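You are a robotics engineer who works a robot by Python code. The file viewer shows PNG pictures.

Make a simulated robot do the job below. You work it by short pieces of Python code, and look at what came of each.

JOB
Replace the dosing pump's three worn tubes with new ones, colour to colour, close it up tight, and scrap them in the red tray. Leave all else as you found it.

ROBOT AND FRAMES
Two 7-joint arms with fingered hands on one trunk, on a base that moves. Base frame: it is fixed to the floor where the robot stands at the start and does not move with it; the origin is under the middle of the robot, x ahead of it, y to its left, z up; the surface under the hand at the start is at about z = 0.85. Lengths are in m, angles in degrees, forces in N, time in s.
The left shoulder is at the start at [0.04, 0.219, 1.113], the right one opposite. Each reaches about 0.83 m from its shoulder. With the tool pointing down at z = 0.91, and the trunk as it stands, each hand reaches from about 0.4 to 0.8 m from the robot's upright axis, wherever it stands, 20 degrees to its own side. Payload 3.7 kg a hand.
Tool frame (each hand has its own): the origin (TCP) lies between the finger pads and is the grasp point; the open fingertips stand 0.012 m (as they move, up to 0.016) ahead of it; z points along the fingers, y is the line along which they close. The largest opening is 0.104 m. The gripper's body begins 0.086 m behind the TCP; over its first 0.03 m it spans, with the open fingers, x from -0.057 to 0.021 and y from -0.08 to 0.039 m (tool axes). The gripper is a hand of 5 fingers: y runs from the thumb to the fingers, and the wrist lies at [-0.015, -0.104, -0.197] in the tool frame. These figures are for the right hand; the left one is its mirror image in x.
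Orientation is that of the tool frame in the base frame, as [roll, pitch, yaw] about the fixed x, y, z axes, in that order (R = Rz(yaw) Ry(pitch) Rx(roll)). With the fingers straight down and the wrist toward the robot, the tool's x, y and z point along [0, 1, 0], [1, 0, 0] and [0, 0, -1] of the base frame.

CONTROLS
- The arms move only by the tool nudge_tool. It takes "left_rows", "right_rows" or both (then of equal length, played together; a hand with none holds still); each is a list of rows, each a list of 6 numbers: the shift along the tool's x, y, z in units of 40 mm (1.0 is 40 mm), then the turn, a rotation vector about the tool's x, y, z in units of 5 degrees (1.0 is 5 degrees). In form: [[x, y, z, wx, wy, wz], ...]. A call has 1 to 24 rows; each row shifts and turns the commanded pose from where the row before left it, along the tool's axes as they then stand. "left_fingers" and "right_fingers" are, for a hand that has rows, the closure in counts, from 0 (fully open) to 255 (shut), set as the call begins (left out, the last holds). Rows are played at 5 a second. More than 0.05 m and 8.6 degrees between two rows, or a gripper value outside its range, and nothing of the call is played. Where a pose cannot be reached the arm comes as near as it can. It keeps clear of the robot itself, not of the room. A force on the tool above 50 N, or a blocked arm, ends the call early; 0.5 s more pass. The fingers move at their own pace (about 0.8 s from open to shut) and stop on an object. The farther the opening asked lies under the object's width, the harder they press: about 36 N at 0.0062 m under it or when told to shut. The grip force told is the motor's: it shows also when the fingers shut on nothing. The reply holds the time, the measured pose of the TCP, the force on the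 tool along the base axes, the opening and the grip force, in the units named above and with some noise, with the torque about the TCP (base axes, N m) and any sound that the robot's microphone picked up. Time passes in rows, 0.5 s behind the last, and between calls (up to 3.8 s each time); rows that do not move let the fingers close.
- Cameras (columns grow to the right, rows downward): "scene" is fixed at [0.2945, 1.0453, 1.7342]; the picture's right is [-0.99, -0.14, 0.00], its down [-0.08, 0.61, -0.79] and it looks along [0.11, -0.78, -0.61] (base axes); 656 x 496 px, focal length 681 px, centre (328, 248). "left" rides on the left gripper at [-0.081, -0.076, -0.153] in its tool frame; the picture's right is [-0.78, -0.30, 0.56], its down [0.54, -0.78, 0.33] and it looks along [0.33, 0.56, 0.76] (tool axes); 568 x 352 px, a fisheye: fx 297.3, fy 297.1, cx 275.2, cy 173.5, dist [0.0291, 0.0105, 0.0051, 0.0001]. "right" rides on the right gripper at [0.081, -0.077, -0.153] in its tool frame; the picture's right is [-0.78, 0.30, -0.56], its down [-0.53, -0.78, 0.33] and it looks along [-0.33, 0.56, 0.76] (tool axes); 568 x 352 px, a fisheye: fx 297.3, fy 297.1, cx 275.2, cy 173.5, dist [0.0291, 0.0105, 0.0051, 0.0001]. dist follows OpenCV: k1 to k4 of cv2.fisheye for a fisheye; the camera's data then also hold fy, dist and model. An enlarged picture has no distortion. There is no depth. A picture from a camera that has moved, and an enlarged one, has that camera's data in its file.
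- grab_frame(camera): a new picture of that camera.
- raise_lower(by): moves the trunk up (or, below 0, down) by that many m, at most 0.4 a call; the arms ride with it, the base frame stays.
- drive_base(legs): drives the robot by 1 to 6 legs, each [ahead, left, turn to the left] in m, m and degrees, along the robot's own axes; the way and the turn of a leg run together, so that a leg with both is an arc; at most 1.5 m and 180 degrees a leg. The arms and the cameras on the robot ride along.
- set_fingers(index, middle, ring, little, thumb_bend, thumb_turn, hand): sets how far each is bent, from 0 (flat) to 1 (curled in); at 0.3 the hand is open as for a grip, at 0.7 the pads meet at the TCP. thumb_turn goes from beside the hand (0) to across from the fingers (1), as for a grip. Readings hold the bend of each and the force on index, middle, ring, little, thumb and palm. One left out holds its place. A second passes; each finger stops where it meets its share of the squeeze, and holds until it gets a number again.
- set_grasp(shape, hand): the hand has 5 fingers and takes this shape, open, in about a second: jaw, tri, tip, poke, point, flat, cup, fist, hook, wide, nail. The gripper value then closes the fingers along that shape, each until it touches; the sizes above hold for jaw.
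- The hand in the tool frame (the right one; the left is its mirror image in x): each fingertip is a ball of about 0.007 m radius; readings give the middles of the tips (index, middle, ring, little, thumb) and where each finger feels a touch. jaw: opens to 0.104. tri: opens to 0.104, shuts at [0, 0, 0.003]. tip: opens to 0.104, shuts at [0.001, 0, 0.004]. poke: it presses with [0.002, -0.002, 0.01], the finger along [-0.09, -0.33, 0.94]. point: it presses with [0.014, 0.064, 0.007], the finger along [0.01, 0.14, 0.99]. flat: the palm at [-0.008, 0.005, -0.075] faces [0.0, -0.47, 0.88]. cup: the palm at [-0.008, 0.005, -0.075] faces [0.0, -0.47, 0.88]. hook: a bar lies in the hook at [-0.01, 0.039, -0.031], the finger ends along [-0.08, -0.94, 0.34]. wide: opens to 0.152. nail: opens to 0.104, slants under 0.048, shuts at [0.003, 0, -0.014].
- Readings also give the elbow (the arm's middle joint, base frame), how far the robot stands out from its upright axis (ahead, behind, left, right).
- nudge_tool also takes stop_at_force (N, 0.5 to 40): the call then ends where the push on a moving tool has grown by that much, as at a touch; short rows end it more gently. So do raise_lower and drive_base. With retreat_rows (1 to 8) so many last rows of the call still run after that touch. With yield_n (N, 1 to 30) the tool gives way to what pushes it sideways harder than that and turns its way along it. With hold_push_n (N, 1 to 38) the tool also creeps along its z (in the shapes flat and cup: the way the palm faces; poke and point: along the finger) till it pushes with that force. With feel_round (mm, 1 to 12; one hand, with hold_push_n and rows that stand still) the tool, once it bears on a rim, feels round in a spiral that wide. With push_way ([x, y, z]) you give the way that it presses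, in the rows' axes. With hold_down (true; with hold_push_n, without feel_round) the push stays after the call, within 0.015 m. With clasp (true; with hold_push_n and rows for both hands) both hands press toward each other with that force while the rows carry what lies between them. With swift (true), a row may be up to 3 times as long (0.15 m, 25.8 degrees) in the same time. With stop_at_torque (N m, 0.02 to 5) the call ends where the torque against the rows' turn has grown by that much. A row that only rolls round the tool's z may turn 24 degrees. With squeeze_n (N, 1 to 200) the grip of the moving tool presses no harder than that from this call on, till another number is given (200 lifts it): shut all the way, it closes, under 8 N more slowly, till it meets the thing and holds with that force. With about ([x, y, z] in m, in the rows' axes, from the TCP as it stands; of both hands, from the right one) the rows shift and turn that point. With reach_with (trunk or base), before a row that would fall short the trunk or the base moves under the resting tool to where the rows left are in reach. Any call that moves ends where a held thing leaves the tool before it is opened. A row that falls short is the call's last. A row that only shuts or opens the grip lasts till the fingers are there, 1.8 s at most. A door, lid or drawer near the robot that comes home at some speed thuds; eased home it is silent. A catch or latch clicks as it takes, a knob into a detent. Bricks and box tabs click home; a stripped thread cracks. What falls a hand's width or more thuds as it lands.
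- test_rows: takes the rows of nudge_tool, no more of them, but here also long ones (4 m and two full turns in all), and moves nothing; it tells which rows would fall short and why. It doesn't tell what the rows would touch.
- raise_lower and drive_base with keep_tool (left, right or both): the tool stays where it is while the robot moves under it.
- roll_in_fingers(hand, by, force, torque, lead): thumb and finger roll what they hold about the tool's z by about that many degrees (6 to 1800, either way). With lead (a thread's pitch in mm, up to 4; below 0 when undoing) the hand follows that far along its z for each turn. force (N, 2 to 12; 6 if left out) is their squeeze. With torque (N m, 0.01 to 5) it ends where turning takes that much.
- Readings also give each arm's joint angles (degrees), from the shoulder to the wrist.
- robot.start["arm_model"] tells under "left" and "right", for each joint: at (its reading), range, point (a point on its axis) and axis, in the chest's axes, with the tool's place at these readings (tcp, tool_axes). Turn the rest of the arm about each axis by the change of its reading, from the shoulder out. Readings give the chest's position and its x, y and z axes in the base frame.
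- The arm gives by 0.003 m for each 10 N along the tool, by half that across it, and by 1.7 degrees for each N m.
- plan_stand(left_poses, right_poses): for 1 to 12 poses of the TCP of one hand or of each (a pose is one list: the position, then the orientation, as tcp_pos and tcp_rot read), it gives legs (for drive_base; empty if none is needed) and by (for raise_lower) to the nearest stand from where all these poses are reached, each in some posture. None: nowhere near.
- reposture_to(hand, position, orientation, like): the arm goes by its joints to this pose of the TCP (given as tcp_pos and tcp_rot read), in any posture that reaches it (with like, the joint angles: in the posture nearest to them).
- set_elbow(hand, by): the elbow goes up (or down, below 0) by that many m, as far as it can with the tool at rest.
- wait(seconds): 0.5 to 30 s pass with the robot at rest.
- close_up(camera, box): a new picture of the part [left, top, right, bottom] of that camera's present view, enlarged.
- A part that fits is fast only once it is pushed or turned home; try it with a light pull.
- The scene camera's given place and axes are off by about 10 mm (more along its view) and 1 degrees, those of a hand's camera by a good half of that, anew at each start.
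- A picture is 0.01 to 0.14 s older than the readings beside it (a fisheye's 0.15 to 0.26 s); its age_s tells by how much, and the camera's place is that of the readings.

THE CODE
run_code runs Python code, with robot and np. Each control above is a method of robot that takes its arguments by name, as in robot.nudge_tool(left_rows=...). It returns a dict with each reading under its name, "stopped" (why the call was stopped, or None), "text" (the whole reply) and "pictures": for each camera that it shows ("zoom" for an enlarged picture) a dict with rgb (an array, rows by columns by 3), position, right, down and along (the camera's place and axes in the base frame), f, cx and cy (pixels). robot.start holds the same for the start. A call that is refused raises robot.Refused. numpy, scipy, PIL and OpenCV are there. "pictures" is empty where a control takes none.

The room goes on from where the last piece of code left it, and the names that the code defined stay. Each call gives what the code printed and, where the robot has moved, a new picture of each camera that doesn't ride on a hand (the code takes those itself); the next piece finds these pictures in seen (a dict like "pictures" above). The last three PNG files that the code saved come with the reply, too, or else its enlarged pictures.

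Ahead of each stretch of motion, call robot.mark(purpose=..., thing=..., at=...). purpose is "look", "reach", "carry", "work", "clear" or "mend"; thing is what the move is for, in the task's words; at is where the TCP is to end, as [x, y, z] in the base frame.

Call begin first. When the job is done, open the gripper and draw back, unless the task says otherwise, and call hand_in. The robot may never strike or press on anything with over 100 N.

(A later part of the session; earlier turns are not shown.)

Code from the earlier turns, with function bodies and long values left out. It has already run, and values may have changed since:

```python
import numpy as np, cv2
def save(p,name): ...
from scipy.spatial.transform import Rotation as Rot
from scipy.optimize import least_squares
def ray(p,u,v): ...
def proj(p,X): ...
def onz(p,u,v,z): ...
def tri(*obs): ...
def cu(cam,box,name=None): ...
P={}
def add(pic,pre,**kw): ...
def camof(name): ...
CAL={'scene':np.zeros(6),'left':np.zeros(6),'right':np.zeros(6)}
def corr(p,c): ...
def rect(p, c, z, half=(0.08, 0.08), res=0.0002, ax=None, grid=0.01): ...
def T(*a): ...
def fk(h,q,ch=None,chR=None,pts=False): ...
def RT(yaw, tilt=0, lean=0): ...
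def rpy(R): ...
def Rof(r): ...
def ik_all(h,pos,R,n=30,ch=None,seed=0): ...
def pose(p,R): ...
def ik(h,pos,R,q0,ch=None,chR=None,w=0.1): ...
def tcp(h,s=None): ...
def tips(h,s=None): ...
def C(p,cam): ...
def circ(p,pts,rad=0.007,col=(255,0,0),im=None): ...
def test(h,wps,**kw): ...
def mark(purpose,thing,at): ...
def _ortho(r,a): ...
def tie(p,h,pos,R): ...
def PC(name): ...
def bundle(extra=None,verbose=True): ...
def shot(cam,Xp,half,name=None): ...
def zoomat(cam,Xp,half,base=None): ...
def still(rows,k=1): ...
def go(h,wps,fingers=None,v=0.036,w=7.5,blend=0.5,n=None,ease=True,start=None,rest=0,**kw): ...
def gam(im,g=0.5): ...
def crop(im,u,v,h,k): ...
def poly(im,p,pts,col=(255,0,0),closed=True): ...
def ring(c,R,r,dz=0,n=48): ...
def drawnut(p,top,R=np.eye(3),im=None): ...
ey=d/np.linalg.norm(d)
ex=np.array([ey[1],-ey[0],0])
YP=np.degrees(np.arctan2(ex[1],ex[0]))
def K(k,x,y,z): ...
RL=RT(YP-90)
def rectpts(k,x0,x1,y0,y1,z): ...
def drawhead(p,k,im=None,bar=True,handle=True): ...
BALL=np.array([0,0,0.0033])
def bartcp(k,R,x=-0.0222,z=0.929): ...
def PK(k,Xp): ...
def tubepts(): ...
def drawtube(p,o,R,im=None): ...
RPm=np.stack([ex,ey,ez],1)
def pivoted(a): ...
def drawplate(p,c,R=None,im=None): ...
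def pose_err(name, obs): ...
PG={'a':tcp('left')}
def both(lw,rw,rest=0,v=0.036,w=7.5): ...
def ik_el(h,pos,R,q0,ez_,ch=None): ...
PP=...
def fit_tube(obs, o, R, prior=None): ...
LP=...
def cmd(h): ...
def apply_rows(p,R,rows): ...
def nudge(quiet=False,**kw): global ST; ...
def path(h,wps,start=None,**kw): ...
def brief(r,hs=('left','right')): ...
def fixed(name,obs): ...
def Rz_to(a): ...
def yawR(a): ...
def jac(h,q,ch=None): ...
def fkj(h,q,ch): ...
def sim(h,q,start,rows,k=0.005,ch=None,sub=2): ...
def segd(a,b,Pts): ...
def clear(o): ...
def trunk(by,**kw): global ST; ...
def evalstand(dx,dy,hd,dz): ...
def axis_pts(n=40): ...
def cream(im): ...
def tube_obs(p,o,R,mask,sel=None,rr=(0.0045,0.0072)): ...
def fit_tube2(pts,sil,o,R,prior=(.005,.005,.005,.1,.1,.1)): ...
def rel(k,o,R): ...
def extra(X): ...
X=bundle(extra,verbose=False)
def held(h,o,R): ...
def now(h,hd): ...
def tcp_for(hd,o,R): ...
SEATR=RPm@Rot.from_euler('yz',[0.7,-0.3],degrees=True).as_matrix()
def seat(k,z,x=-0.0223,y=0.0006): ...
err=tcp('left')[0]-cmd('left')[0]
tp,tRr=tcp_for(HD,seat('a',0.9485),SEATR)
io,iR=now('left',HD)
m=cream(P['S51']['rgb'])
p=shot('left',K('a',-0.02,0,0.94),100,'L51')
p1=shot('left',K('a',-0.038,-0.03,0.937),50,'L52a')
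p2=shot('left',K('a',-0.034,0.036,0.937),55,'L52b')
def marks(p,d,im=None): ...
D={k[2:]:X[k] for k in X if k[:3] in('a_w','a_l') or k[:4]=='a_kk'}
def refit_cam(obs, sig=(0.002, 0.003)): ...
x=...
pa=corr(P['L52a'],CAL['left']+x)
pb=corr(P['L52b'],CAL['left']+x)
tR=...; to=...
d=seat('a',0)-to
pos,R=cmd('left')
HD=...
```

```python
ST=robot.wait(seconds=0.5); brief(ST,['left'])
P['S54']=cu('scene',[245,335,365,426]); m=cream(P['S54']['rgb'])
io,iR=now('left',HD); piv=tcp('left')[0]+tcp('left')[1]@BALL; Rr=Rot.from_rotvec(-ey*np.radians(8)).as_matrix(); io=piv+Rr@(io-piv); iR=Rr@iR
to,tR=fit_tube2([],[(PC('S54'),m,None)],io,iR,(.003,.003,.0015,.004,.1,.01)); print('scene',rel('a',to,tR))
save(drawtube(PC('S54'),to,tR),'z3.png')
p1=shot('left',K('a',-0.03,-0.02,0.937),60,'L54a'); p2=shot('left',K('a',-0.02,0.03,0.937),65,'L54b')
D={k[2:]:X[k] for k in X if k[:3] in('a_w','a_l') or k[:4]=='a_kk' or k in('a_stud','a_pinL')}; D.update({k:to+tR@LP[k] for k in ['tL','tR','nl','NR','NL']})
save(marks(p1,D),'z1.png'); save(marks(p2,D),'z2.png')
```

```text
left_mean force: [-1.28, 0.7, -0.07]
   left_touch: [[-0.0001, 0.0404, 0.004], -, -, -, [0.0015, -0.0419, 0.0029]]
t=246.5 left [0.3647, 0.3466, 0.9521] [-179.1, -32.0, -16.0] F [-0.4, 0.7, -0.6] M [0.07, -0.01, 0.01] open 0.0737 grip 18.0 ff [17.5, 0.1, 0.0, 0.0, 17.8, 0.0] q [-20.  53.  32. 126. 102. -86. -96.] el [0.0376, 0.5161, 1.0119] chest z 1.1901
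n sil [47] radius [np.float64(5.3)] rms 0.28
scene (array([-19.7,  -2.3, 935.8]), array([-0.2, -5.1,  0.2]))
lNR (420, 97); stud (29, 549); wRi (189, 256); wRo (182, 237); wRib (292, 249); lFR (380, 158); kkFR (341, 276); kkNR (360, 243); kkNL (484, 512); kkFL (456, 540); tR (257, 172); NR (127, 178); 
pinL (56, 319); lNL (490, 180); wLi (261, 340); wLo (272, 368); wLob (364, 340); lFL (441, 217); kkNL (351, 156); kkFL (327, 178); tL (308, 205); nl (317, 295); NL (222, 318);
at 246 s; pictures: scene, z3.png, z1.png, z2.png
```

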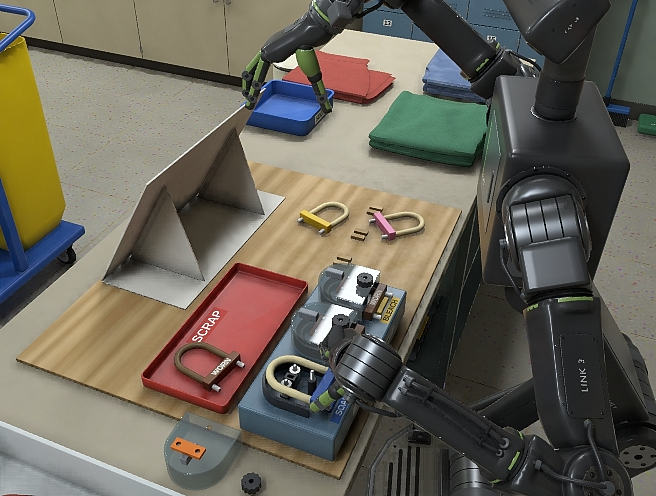

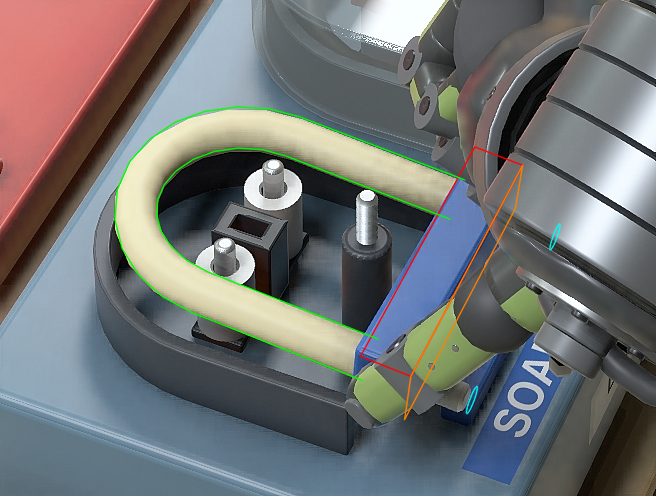

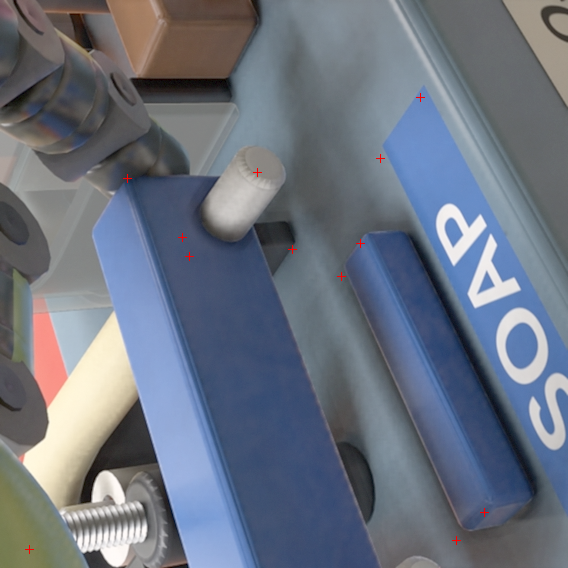

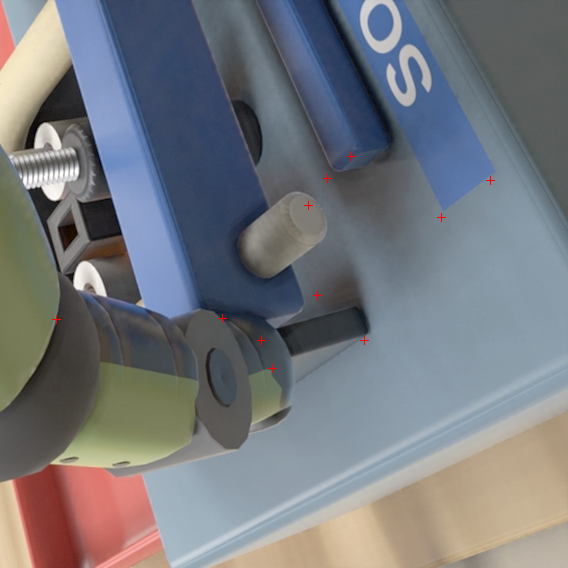

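```python
P['S55']=cu('scene',[335,375,365,425]); 
a=crop(P['L2a']['rgb'],355,118,30,8); b=crop(P['L2a']['rgb'],455,295,30,8); c=crop(P['S_soap']['rgb'],515,250,30,8); d=crop(P['S_soap']['rgb'],430,415,30,8)
save(np.vstack([np.hstack([a,b]),np.hstack([c,d])]),'z1.png')
a=crop(P['L43']['rgb'],252,145,30,8); b=crop(P['L43']['rgb'],340,320,30,8); c=crop(P['S_blue']['rgb'],540,196,30,8); d=crop(P['S_blue']['rgb'],500,348,30,8)
save(np.vstack([np.hstack([a,b]),np.hstack([c,d])]),'z2.png')
save(rect(PC('R_bl'),K('c',-0.02,0,0),0.925,half=(0.035,0.05),res=0.0001,grid=0.005),'z3.png')
```

```text
at 246 s; pictures: z1.png, z2.png, z3.png
```

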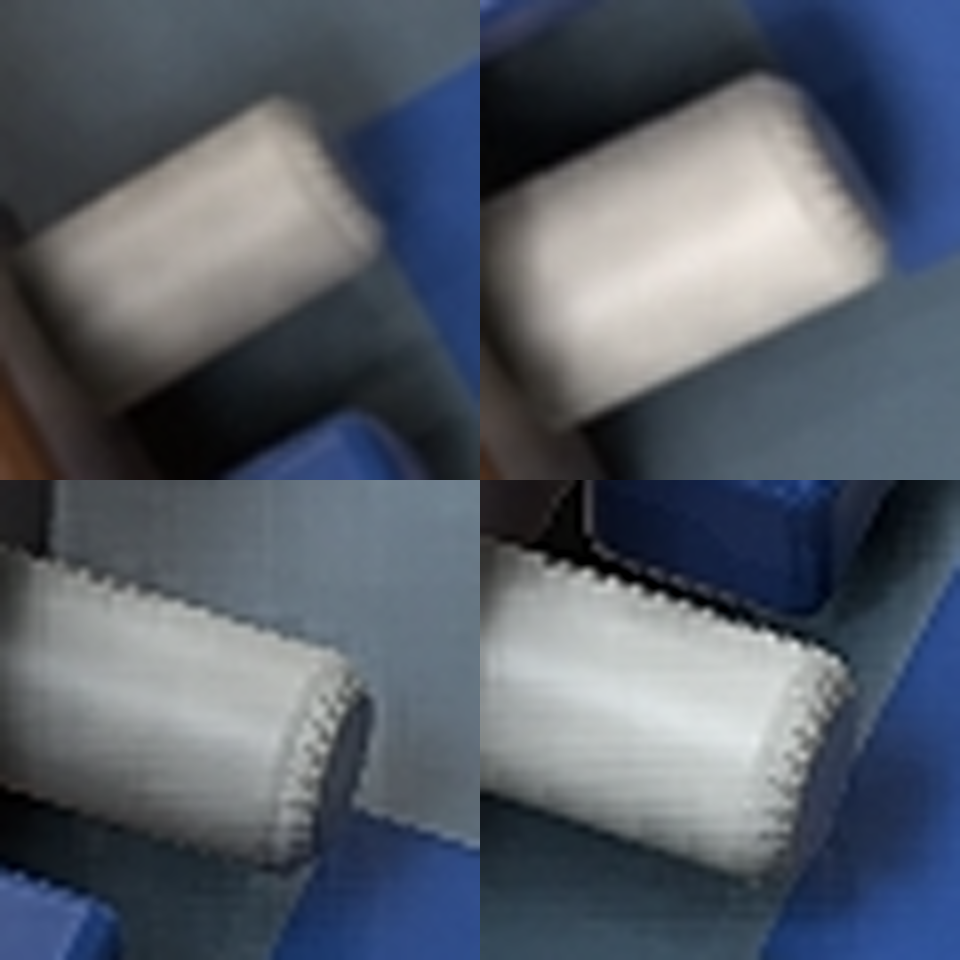

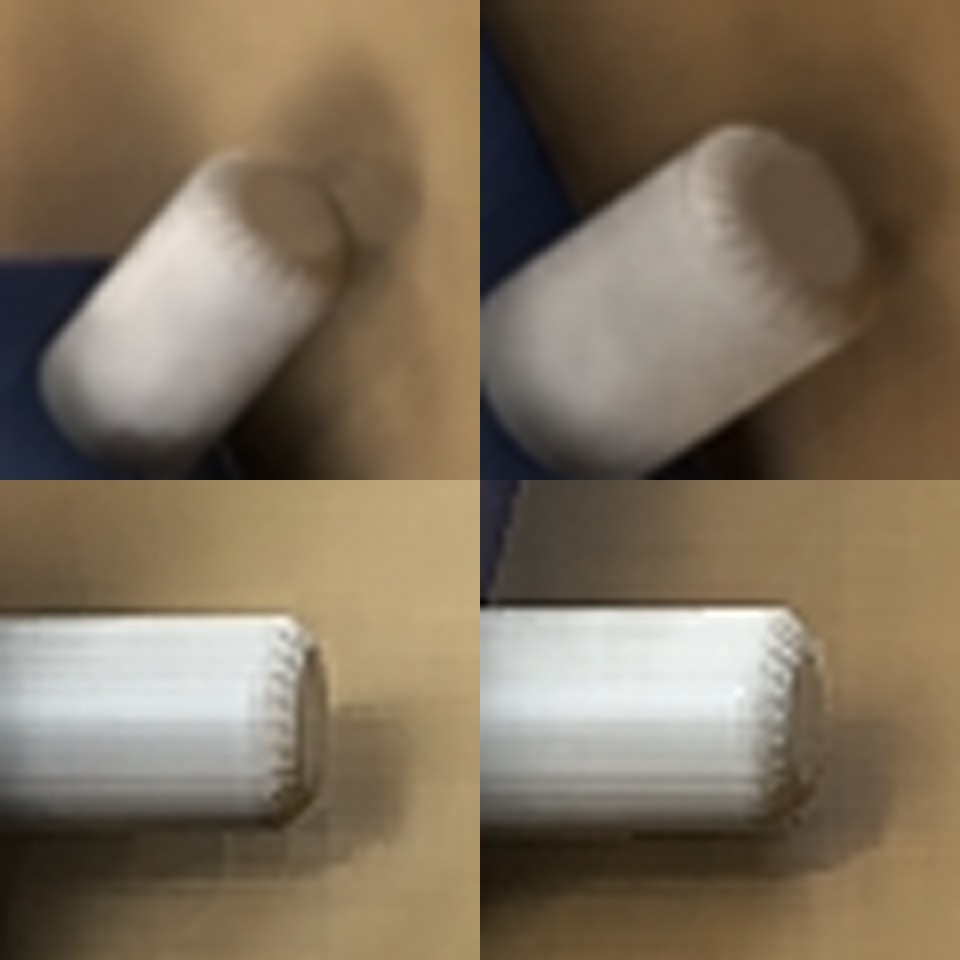

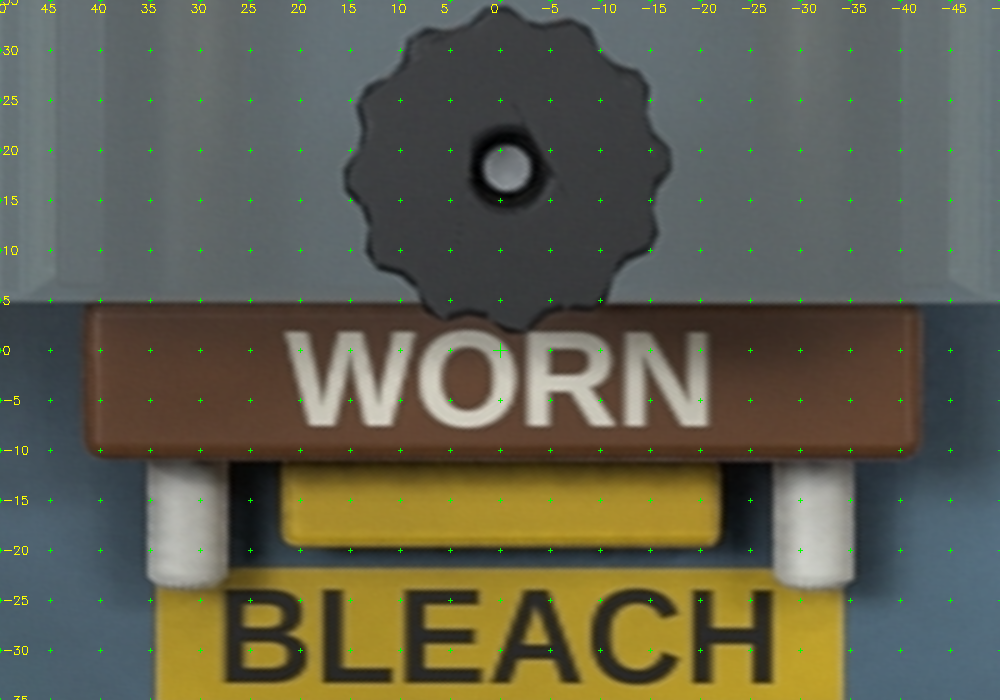

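```python
bR_=T(('S_soap',528.1,253.5),('L2a',366.9,108.3)); bL_=T(('S_soap',443.5,421.9),('L2a',469.4,285)); print(PK('a',bR_[0]),bR_[1],PK('a',bL_[0]),bL_[1])
LP['tL']=[-.0203,.0313,.0065]; LP['tR']=[-.0203,-.0313,.0065]
x=refit_cam([('L54a',X['a_lNR'],424,85),('L54a',X['a_lFR'],384,146),('L54a',X['a_kkFR'],345,266),('L54b',X['a_lNL'],494,170),('L54b',X['a_lFL'],445,210),('L54b',X['a_wLob'],370,333),('L54b',X['a_kkFL'],332,171)])
pa=corr(P['L54a'],CAL['left']+x); pb=corr(P['L54b'],CAL['left']+x)
to,tR=fit_tube2([(pa,LP['tR'],262,166),(pb,LP['tL'],308,218),(pb,LP['nl'],304,310),(pa,LP['NR'],131,178)],[(PC('S54'),m,None)],to,tR); print(rel('a',to,tR))
print('axis at rollers',PK('a',to+tR@[0.058,0.031,0.006]),PK('a',to+tR@[0.058,-0.031,0.006]),'apex',PK('a',to+tR@[0.089,0,0.006]))
im=drawtube(pb,to,tR,im=gam(pb['rgb'],0.6)); poly(im,pb,ring(K('a',0.0364,0.0158,0.9445),np.eye(3),0.008),(255,0,255)); save(im,'z1.png')
im=drawtube(pa,to,tR,im=gam(pa['rgb'],0.6)); poly(im,pa,ring(K('a',0.0364,-0.0157,0.9445),np.eye(3),0.008),(255,0,255)); save(im,'z2.png')
```

```text
[-43.7 -30.4 926.5] [0.0002700804375076656, 0.0002700804375077283] [-43.5  31.6 924.6] [0.00025785772246773213, 0.00025785772246781735]
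cam corr [-0.4  1.5  0.9 -0.5 -0.4  0.6] rms 0.24
n sil [47] radius [np.float64(5.3)] rms 0.84
(array([-19.9,  -0.5, 937.1]), array([ 0.3, -4.6, -1.3]))
axis at rollers [ 38.1  29.2 947.9] [ 36.7 -32.8 947.6] apex [ 68.3  -2.4 950.2]
at 246 s; pictures: z1.png, z2.png
```

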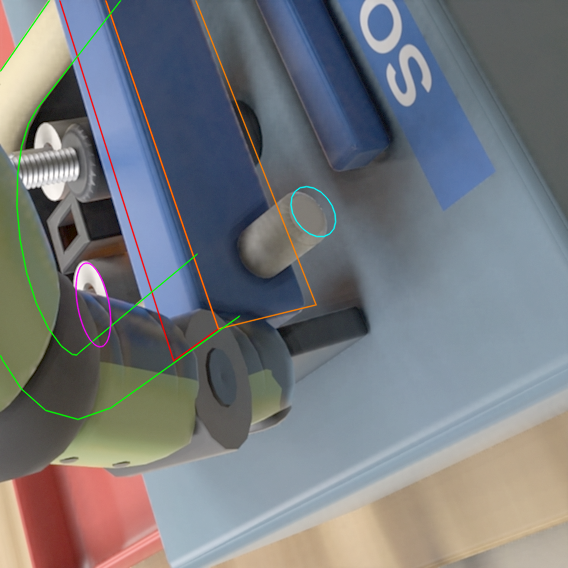

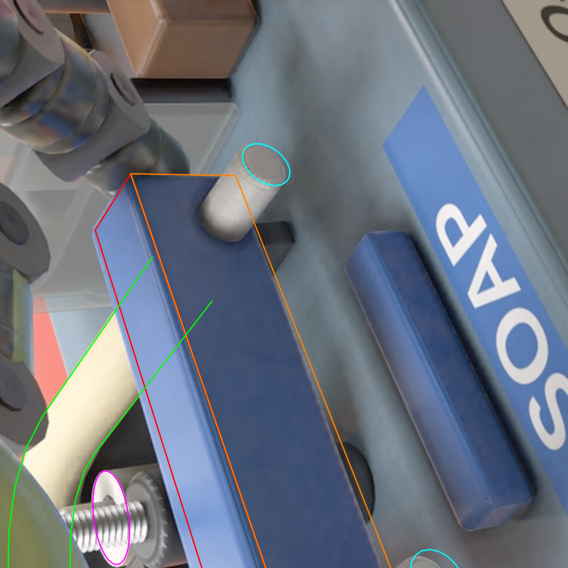

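```python
LP['tL']=[-.0215,.0312,.0065]; LP['tR']=[-.0215,-.0312,.0065]
for pts in [[(pa,LP['tR'],262,166),(pb,LP['tL'],308,218),(pb,LP['nl'],304,310),(pa,LP['NR'],131,178)],[(pa,LP['tR'],262,166),(pb,LP['tL'],308,218)]]:
    t1,R1=fit_tube2(pts,[(PC('S54'),m,None)],to,tR); print(rel('a',t1,R1),'apex',PK('a',t1+R1@[0.089,0,0.006]),[np.round(proj(p,t1+R1@l)[0]-[u,v]) for p,l,u,v in pts])
x=refit_cam([('L52a',X['a_lNR'],465,151),('L52a',X['a_lFR'],412,224),('L52a',X['a_wRib'],303,336),('L52a',X['a_kkFR'],370,361),('L52b',X['a_lNL'],465,149),('L52b',X['a_lFL'],402,195),('L52b',X['a_wLi'],197,334),('L52b',X['a_wLo'],209,366),('L52b',X['a_wLob'],314,336)])
qa=corr(P['L52a'],CAL['left']+x); qb=corr(P['L52b'],CAL['left']+x)
t2,R2_=fit_tube2([(qa,LP['tR'],188,264),(qb,LP['tL'],185,234)],[(PC('S51'),cream(P['S51']['rgb']),None)],K('a',-0.021,0.002,0.9485),RPm); print('before',rel('a',t2,R2_))
im=PC('S54')['rgb'].copy(); ps=PC('S54')
for n in ['a_stud','a_pinL','a_pinR']: poly(im,ps,ring(X[n],np.eye(3),0.002))
t=np.linspace(-np.pi/2,np.pi/2,30)
poly(im,ps,[K('a',-0.013,-0.0382,0.9388)]+[K('a',0.0364+0.0386*np.cos(a),0.0004+0.0386*np.sin(a),0.9388) for a in t]+[K('a',-0.013,0.039,0.9388)],(0,255,255),False); save(im,'z1.png')
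```

```text
n sil [47] radius [np.float64(5.3)] rms 0.64
(array([-19.7,  -0.4, 937.2]), array([ 0.3, -4. , -1.8])) apex [ 68.7  -3.3 949.3] [array([-3.,  1.]), array([-3.,  1.]), array([ 9., -3.]), array([-2., -4.])]
n sil [47] radius [np.float64(5.3)] rms 0.35
(array([-19.8,  -0.5, 937.1]), array([ 0.1, -4.2, -1.7])) apex [ 68.5  -3.1 949.5] [array([-3.,  0.]), array([-1., -2.])]
cam corr [-1.4  1.3  0.6 -0.9 -0.5  0.3] rms 0.29
n sil [47] radius [np.float64(5.4)] rms 0.28
before (array([-20.9,   2.4, 948.2]), array([-0.5,  0.8, -0.8]))
at 246 s; pictures: z1.png
```

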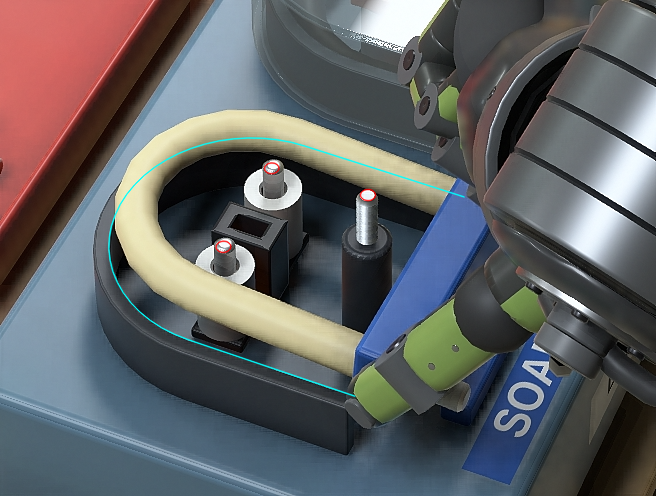

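```python
to,tR=t1,R1; HD=held('left',to,tR)
SR0=RPm@Rot.from_euler('yz',[-3.0,-0.3],degrees=True).as_matrix()
w1=tcp_for(HD,seat('a',0.9388,x=-0.0226),SR0); w2=tcp_for(HD,seat('a',0.933,x=-0.0226),SEATR)
r=go('left',[w1],n=2,rest=0)
r=go('left',[w2],n=4,rest=2)
io,iR=now('left',HD); print('by reading',rel('a',io,iR))
P['S56']=cu('scene',[245,335,365,426]); m=cream(P['S56']['rgb'])
t1,R1=fit_tube2([],[(PC('S56'),m,None)],io,iR,(.003,.002,.0007,.002,.05,.005)); print('scene',rel('a',t1,R1))
save(drawtube(PC('S56'),t1,R1),'z2.png')
p=shot('left',K('a',-0.025,0,0.93),90,'L56'); save(gam(p['rgb'],0.6),'z1.png')
```

```text
left_touch: [[-0.0007, 0.0396, 0.0046], -, -, -, [-0.0008, -0.0423, 0.0034]]
t=247.3 left [0.3635, 0.3477, 0.9538] [-179.2, -30.8, -15.0] F [-0.3, 0.6, 0.4] M [-0.04, 0.0, 0.02] open 0.0739 grip 18.1 ff [17.3, 0.0, 0.1, 0.0, 17.4, 0.1] q [-20.  53.  33. 127. 102. -86. -94.] el [0.0378, 0.5133, 1.014] chest z 1.1901
   meas-cmd mm [ 0.9 -0.5 -0.2] deg [ 0.1  0.  -0.4]
   left_mean force: [-0.26, 0.13, -0.04]
   left_touch: [[0.0006, 0.0408, 0.0041], -, -, -, [-0.0005, -0.0415, 0.0029]]
t=248.6 left [0.3644, 0.349, 0.9478] [-178.9, -27.4, -15.2] F [-0.1, 0.0, -0.1] M [0.02, 0.0, 0.0] open 0.0755 grip 18.4 ff [17.3, 0.0, 0.1, 0.0, 17.4, 0.0] q [-18.  56.  29. 126. 102. -86. -92.] el [0.0488, 0.5211, 1.0259] chest z 1.1901
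   meas-cmd mm [ 0.9  1.  -0.8] deg [ 0.2 -0.3 -0.5]
by reading (array([-21.9,   1.9, 932.3]), array([ 0.3,  0.4, -0.8]))
n sil [26] radius [np.float64(4.9)] rms 0.54
scene (array([-23.2,  -0.6, 932. ]), array([-0.7,  4.9, -0.6]))
at 249 s; pictures: scene, z2.png, z1.png
```

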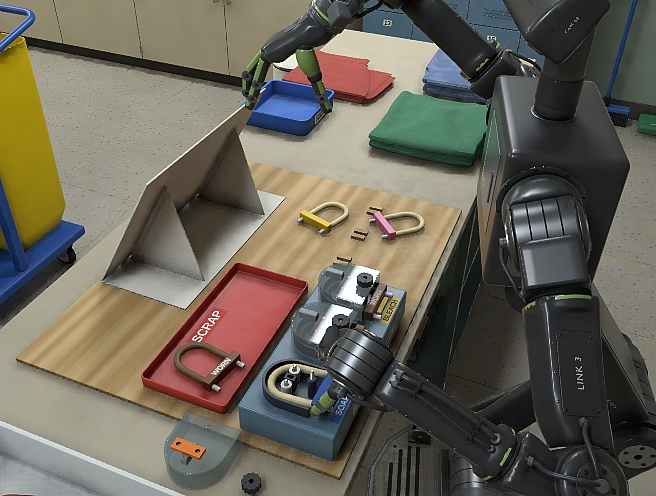

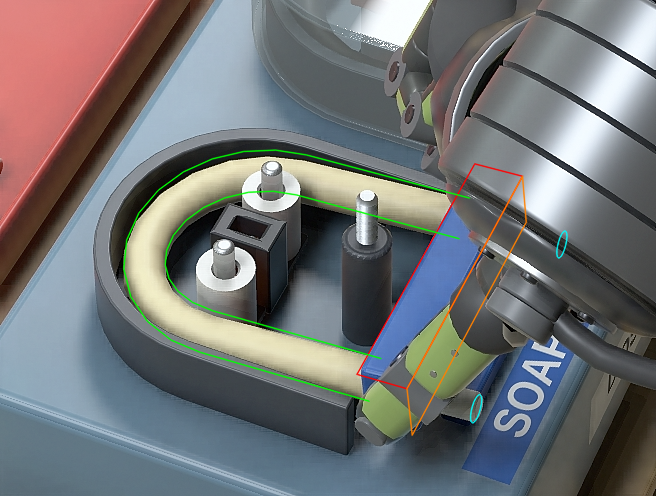

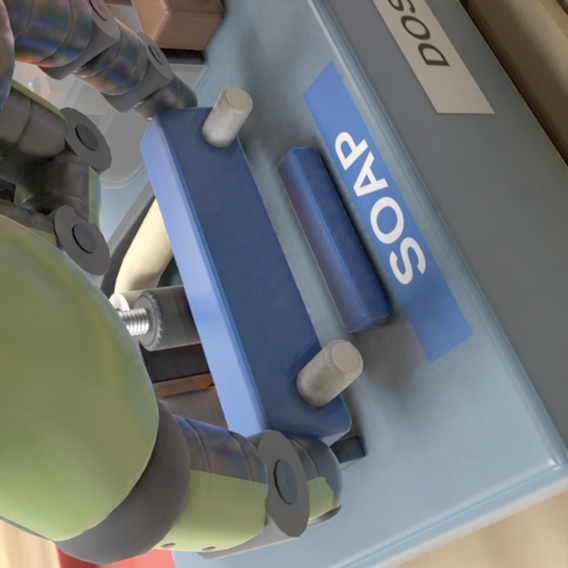

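```python
pos,R=cmd('left')
Rn=Rot.from_rotvec(-ey*np.radians(3)).as_matrix()@R
r=go('left',[(pos+ex*0.0003+[0,0,-0.017],Rn)],v=0.003,ease=False,stop_at_force=4)
print('bar bottom ~',0.932+tcp('left')[0][2]-0.9478)
P['S57']=cu('scene',[245,340,365,430]); save(drawtube(PC('S57'),seat('a',0.9185,x=-0.022),RPm),'z2.png')
p=shot('left',K('a',-0.025,0,0.93),90,'L57'); save(gam(p['rgb'],0.6),'z1.png')
```

```text
STOPPED: stopped in row 5 (left hand): the force on the tool changed by as much as was asked; the commanded pose now lies on the row's line, as far along as the tool got
   left_touch: [[-0.0003, 0.04, 0.0041], -, -, -, [-0.0003, -0.042, 0.0029]]
t=250.1 left [0.3655, 0.349, 0.941] [-179.0, -28.9, -15.1] F [0.0, 0.1, 2.1] M [-0.01, 0.02, 0.0] open 0.0755 grip 17.4 ff [17.4, 0.0, 0.0, 0.0, 17.4, 0.1] q [-20.  54.  30. 126. 100. -86. -94.] el [0.041, 0.5175, 1.0159] chest z 1.1901
bar bottom ~ 0.9252
at 250 s; pictures: scene, z2.png, z1.png
```

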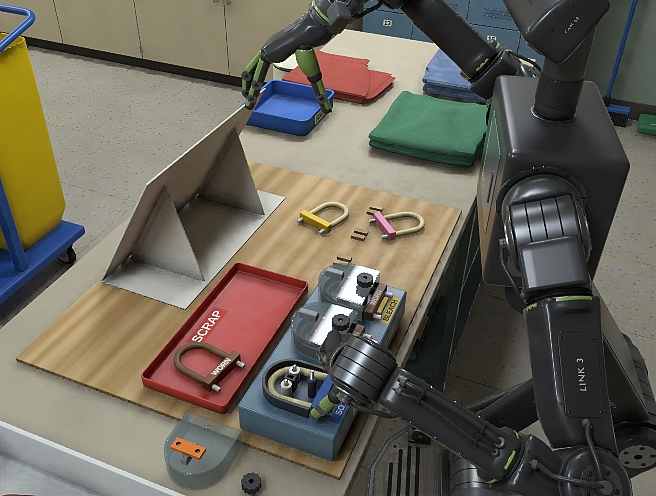

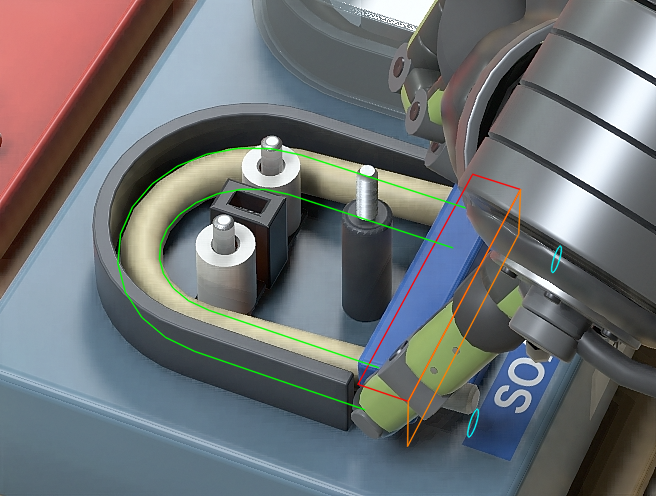

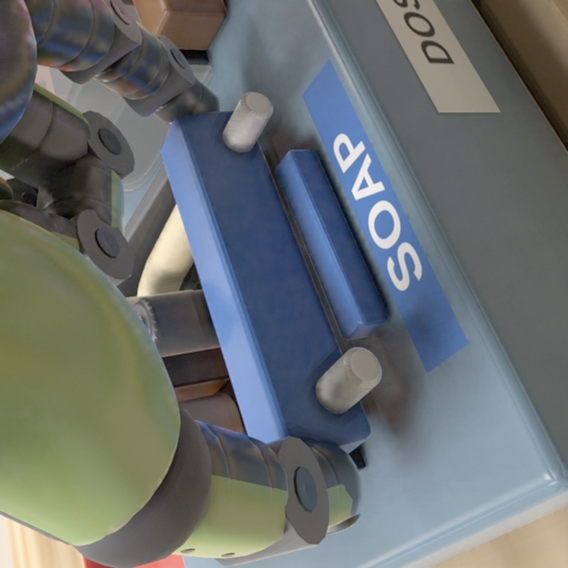

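```python
pos,R=tcp('left')
Rn=Rot.from_rotvec(-ey*np.radians(1.5)).as_matrix()@R
r=go('left',[(pos+ex*0.0013+[0,0,0.0005],Rn)],n=1)
pos,R=cmd('left')
r=go('left',[(pos+[0,0,-0.011],R)],v=0.003,ease=False,stop_at_force=4)
print('bar bottom ~',0.932+tcp('left')[0][2]-0.9478)
ST=robot.wait(seconds=0.5); brief(ST,['left'])
P['S58']=cu('scene',[245,340,365,430]); save(drawtube(PC('S58'),seat('a',0.9185,x=-0.022),RPm),'z2.png')
p=shot('left',K('a',-0.025,0,0.93),90,'L58'); save(gam(p['rgb'],0.6),'z1.png')
```

```text
left_touch: [[-0.0002, 0.0402, 0.0039], -, -, -, [0.0, -0.0419, 0.0024]]
t=250.6 left [0.366, 0.3484, 0.9413] [-178.9, -30.4, -15.1] F [0.3, -0.1, -1.2] M [0.01, -0.02, 0.0] open 0.0756 grip 18.4 ff [17.7, 0.1, 0.1, 0.1, 17.6, 0.0] q [-20.  53.  31. 126. 100. -85. -95.] el [0.0375, 0.5116, 1.012] chest z 1.1901
   meas-cmd mm [-0.8 -0.3 -0.2] deg [ 0.1 -0.   0.1]
STOPPED: stopped in row 4 (left hand): the force on the tool changed by as much as was asked; the commanded pose now lies on the row's line, as far along as the tool got
   left_touch: [[-0.0002, 0.0401, 0.0041], -, -, -, [0.0009, -0.0418, 0.0034]]
t=252.2 left [0.3648, 0.3484, 0.9329] [-179.0, -30.4, -15.1] F [0.6, -0.6, 1.2] M [-0.02, -0.01, 0.04] open 0.0756 grip 18.0 ff [17.2, 0.1, 0.0, 0.1, 17.5, 0.0] q [-21.  52.  30. 125.  99. -85. -96.] el [0.0316, 0.5116, 1.0108] chest z 1.1901
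bar bottom ~ 0.9171
   left_mean force: [-0.3, 0.2, 0.5]
   left_touch: [[0.0001, 0.04, 0.0035], -, -, -, [-0.0005, -0.0416, 0.0026]]
t=252.7 left [0.3648, 0.3484, 0.9329] [-179.0, -30.4, -15.1] F [0.3, 0.2, 0.5] M [-0.09, 0.05, -0.01] open 0.0756 grip 17.9 ff [17.3, 0.0, 0.1, 0.0, 17.5, 0.1] q [-21.  52.  30. 126.  99. -85. -96.] el [0.0316, 0.5116, 1.0108] chest z 1.1901
at 253 s; pictures: scene, z2.png, z1.png
```

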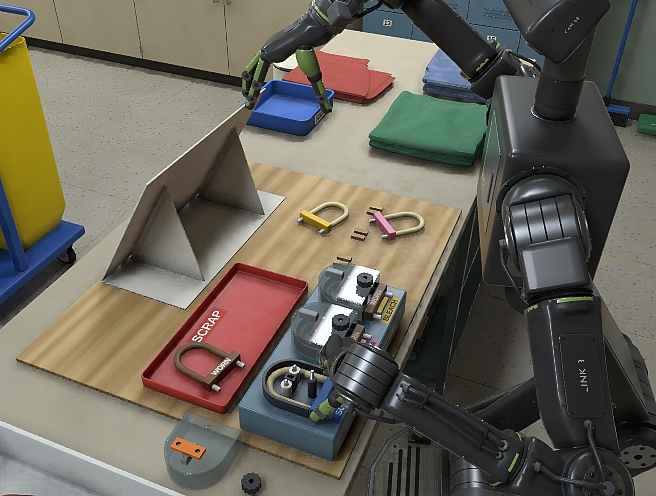

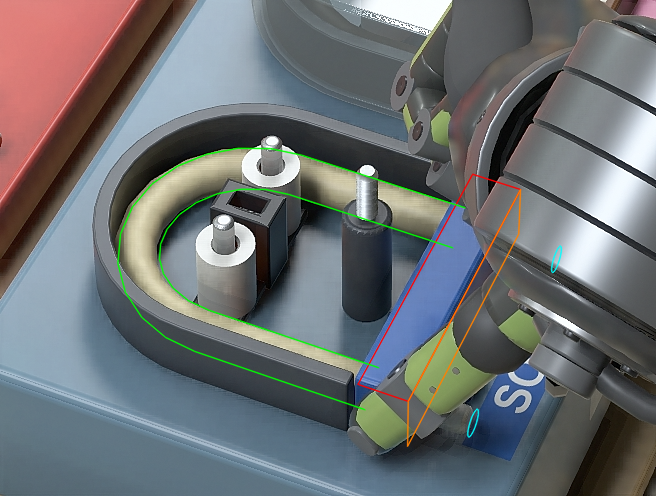

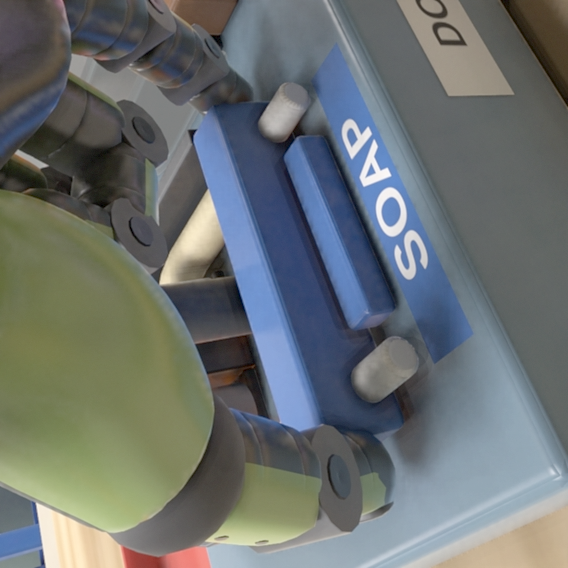

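```python
pos,R=tcp('left')
mark('clear','new blue tube',pos+[0,0,0.04])
r=nudge(left_rows=[[0]*6],left_fingers=22)
pp,pR=PP['a']; R0=RT(YP)
w=[(pos+[0,0,0.06],R),(K('a',0.04,0.085,1.0),RT(YP-50,15)),(np.r_[pp[:2],0.965],R0),(pp+[0,0,0.02],R0)]
o=sim('left',ST['left_joint angles'],cmd('left'),path('left',w+[(pp,R0)])); print(max(x[2] for x in o),clear(o))
for x in o[::3]+[o[-1]]: print(np.round(x[0]),x[1][3],x[1][5])
```

```text
left_mean force: [-0.05, 0.1, 0.61]
t=254.0 left [0.3649, 0.3483, 0.9324] [-178.9, -30.4, -15.2] F [-0.1, 0.2, 0.1] M [-0.02, 0.01, 0.02] open 0.0953 grip 0.0 ff [0.0, 0.0, 0.0, 0.0, 0.0, 0.1] q [-21.  52.  30. 126.  99. -85. -96.] el [0.0316, 0.5116, 1.0108] chest z 1.1901
   meas-cmd mm [ 0.1 -0.1 -0.5] deg [ 0.1 -0.  -0. ]
9.583011965213575e-09 0.12607727568227134
[-20.  53.  31. 126. 101. -86. -94.] [0.0404 0.5159 1.0157] [0.3066 0.4676 1.1293]
[-14.  61.  32. 124. 104. -84. -79.] [0.0666 0.5378 1.0478] [0.3218 0.4763 1.1789]
[ -8.  70.  23. 116.  99. -76. -60.] [0.0889 0.555  1.0871] [0.3557 0.4893 1.1899]
[  3.  77.   5. 109.  95. -65. -41.] [0.1093 0.5649 1.1261] [0.3887 0.4981 1.1858]
[ 21.  72. -11. 102.  83. -66. -19.] [0.14   0.5556 1.1047] [0.4205 0.5017 1.1718]
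[ 28.  65. -17.  94.  71. -67.  -4.] [0.1666 0.5403 1.0779] [0.4506 0.5029 1.1415]
[ 24.  64. -17.  93.  70. -63.  -5.] [0.1626 0.5368 1.0667] [0.4511 0.5029 1.1079]
at 254 s; pictures: scene
```

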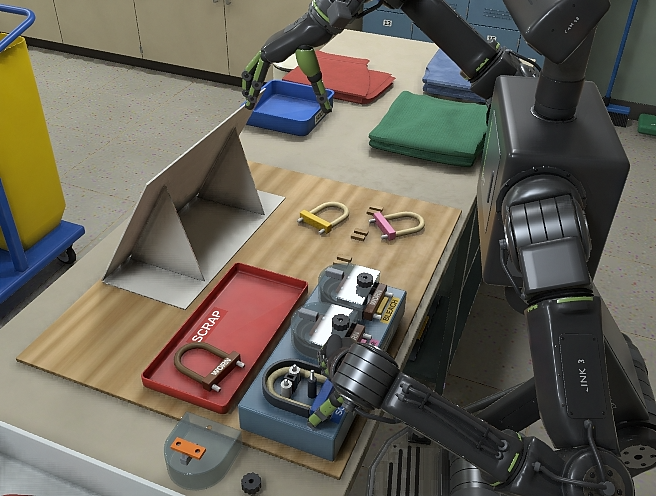

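```python
mark('reach','rotor plate of the soap head',pp)
r=go('left',w,rest=2)
PLH=(PG['a'][1].T@(K('a',0.0364,0.0003,0.9496)-PG['a'][0])+np.array([0,-0.0007,0.0005]),PG['a'][1].T@RPm)
pc=pp+pR@PLH[0]; pRm=pR@PLH[1]
p=shot('left',pc,70,'L59'); save(circ(p,tips('left'),im=drawplate(p,pc,pRm)),'z1.png')
P['S59']=cu('scene',[245,340,365,430]); save(drawtube(PC('S59'),seat('a',0.9185,x=-0.022),RPm),'z2.png')
```

```text
left_mean force: [-0.07, 0.39, -0.62]
t=258.1 left [0.5513, 0.4583, 0.9309] [179.7, 0.1, 75.1] F [0.1, -0.6, 0.3] M [-0.03, -0.01, 0.03] open 0.0953 grip 0.1 ff [0.0, 0.0, 0.0, 0.0, 0.0, 0.0] q [ 27.  65. -18.  95.  70. -65.  -3.] el [0.1675, 0.5399, 1.073] chest z 1.1917
   meas-cmd mm [ 0.1  0.6 -0.2] deg [-0.2 -0.3  0. ]
at 258 s; pictures: scene, z1.png, z2.png
```

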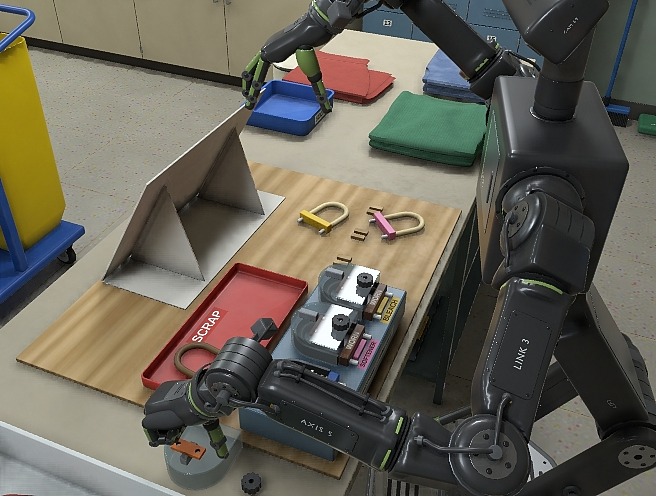

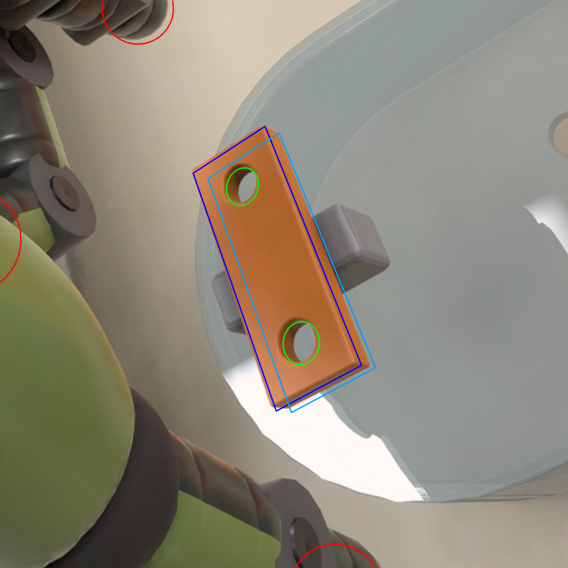

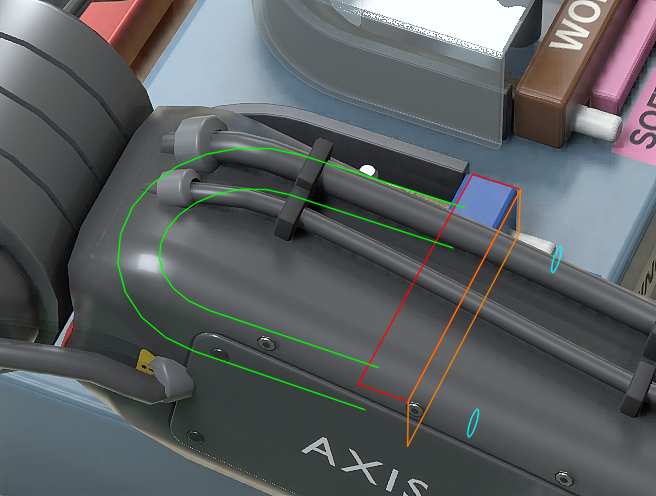

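```python
r=go('left',[(pp+[0,0,0.0003],R0)],fingers=110,v=0.008,rest=2)
p=shot('left',pc,70,'L60'); save(circ(p,tips('left'),im=drawplate(p,pc,pRm)),'z1.png')
```

```text
left_mean force: [-0.49, -0.54, -0.2]
t=259.6 left [0.5503, 0.4581, 0.9106] [179.7, 0.1, 75.1] F [0.3, 0.7, -0.1] M [0.02, 0.0, -0.04] open 0.0588 grip 0.1 ff [0.0, 0.0, 0.0, 0.1, 0.0, 0.0] q [ 25.  64. -18.  94.  69. -63.  -4.] el [0.1632, 0.54, 1.0683] chest z 1.1917
   meas-cmd mm [-0.9  0.4 -0.8] deg [-0.2 -0.3  0. ]
at 260 s; pictures: scene, z1.png
```

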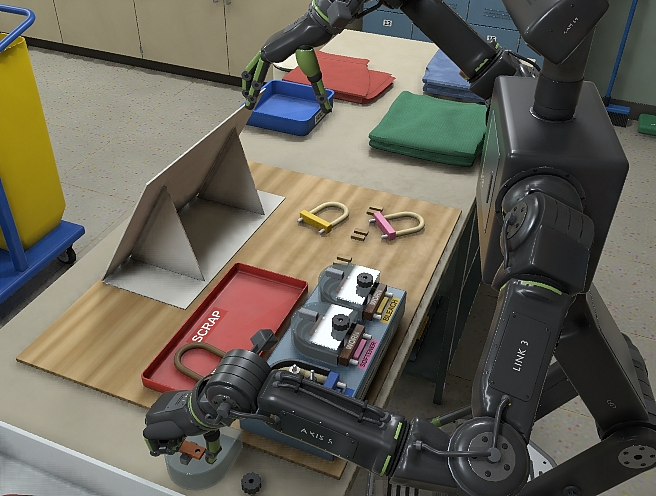

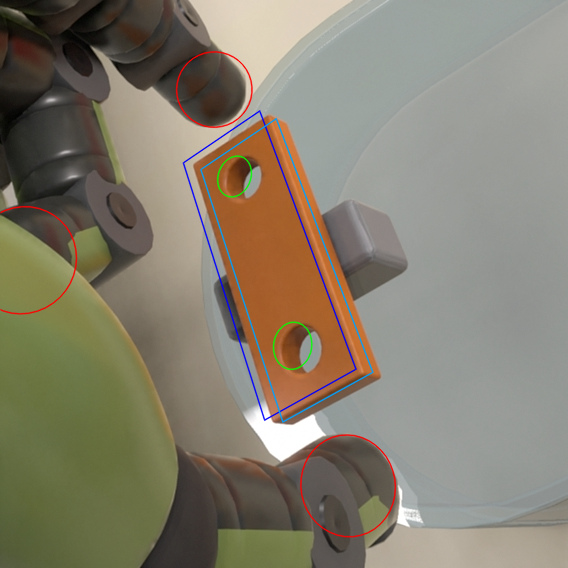

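```python
def intool(name,uv,z):
    h=camof(name); p=C(P[name],h); pos,R=p['tcp']; o,d=ray(p,*uv); o=R.T@(o-pos); d=R.T@d
    return np.round(1000*(o+d*(z-o[2])/d[2]),1)
for n,uvs in [('L28',[(258,195),(318,364)]),('L30',[(215,172),(273,342)]),('L31',[(206,161),(264,329)]),('L60',[(241,178),(299,349)])]:
    print(n,[intool(n,uv,0.001) for uv in uvs],[intool(n,uv,0.003) for uv in uvs])
```

```text
L28 [array([-0. , 15.6,  1. ]), array([ -0.3, -15.9,   1. ])] [array([ 1.1, 16.7,  3. ]), array([  0.8, -15.1,   3. ])]
L30 [array([ 0.1, 16. ,  1. ]), array([  0.2, -15.8,   1. ])] [array([ 1.2, 17.1,  3. ]), array([  1.3, -15.1,   3. ])]
L31 [array([ 0.3, 15.8,  1. ]), array([  0.3, -15.8,   1. ])] [array([ 1.4, 17. ,  3. ]), array([  1.4, -15.1,   3. ])]
L60 [array([-1. , 15.8,  1. ]), array([ -0.8, -15.9,   1. ])] [array([ 0. , 16.9,  3. ]), array([  0.3, -15.1,   3. ])]
at 260 s; pictures: none, as the robot has not moved
```

```python
pos,R=cmd('left')
r=go('left',[(pos+[0,0,-0.0008],R)],n=1,quiet=True)
r=nudge(left_rows=[[0]*6]*2,left_fingers=255,squeeze_n=8)
p=shot('left',pc,70,'L61'); save(drawplate(p,*now('left',PLH)),'z1.png')
if 0.040<r['left_opening']<0.05 and min(r['left_finger forces'][0],r['left_finger forces'][4])>5:
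    pos,R=cmd('left'); PA=K('a',0.0363,0.0001,0.9505)
    w=[(pos+[0,0,0.05],R),(K('a',0.08,0.09,1.0),RT(YP-50)),(PA+[0,0,0.045],RL),(PA+[0,0,0.015],RL)]
    o=sim('left',ST['left_joint angles'],cmd('left'),path('left',w)); print(max(x[2] for x in o),clear(o),np.round(o[-1][0]))
    if max(x[2] for x in o)<0.002 and clear(o)>0.02:
        mark('carry','rotor plate of the soap head',PA)
        r=go('left',w,rest=2,v=0.03)
        p=shot('left',PA+[0,0,0.005],65,'L62'); im=drawplate(p,*now('left',PLH))
        for n in ['a_stud','a_pinL','a_pinR']: poly(im,p,ring(X[n],np.eye(3),0.002))
        save(im,'z2.png')
        P['S62']=cu('scene',[265,345,335,398],'z3.png')
```

```text
left_mean force: [-0.07, 0.06, 0.05]
   left_touch: [[0.0001, 0.0232, 0.0038], -, -, -, [-0.0002, -0.0246, 0.0031]]
t=261.6 left [0.5505, 0.4579, 0.9102] [179.7, 0.1, 75.1] F [-0.3, -0.2, 0.4] M [0.0, 0.0, 0.0] open 0.0429 grip 7.9 ff [8.1, 0.1, 0.1, 0.0, 8.1, 0.0] q [ 25.  64. -18.  94.  69. -63.  -4.] el [0.1632, 0.54, 1.0683] chest z 1.1917
   meas-cmd mm [-0.7  0.2 -0.4] deg [-0.2 -0.3  0. ]
1.3301225016916423e-10 0.14125017165109666 [  37.   59.  -22.  101.  106. -103.  -71.]
   left_mean force: [0.35, 0.32, -0.33]
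   left_touch: [[0.0, 0.023, 0.0042], -, -, -, [0.0003, -0.0244, 0.003]]
t=265.6 left [0.4274, 0.3349, 0.9644] [180.0, -0.4, -14.8] F [-0.1, -0.1, -1.1] M [0.01, 0.0, -0.01] open 0.0428 grip 7.8 ff [7.9, 0.0, 0.0, 0.1, 7.8, 0.0] q [  39.   60.  -26.  101.  106. -100.  -72.] el [0.207, 0.523, 1.073] chest z 1.1911
   meas-cmd mm [ 1.3  2.1 -1.1] deg [-0.1 -0.4  0.1]
at 266 s; pictures: scene, z1.png, z2.png, z3.png
```

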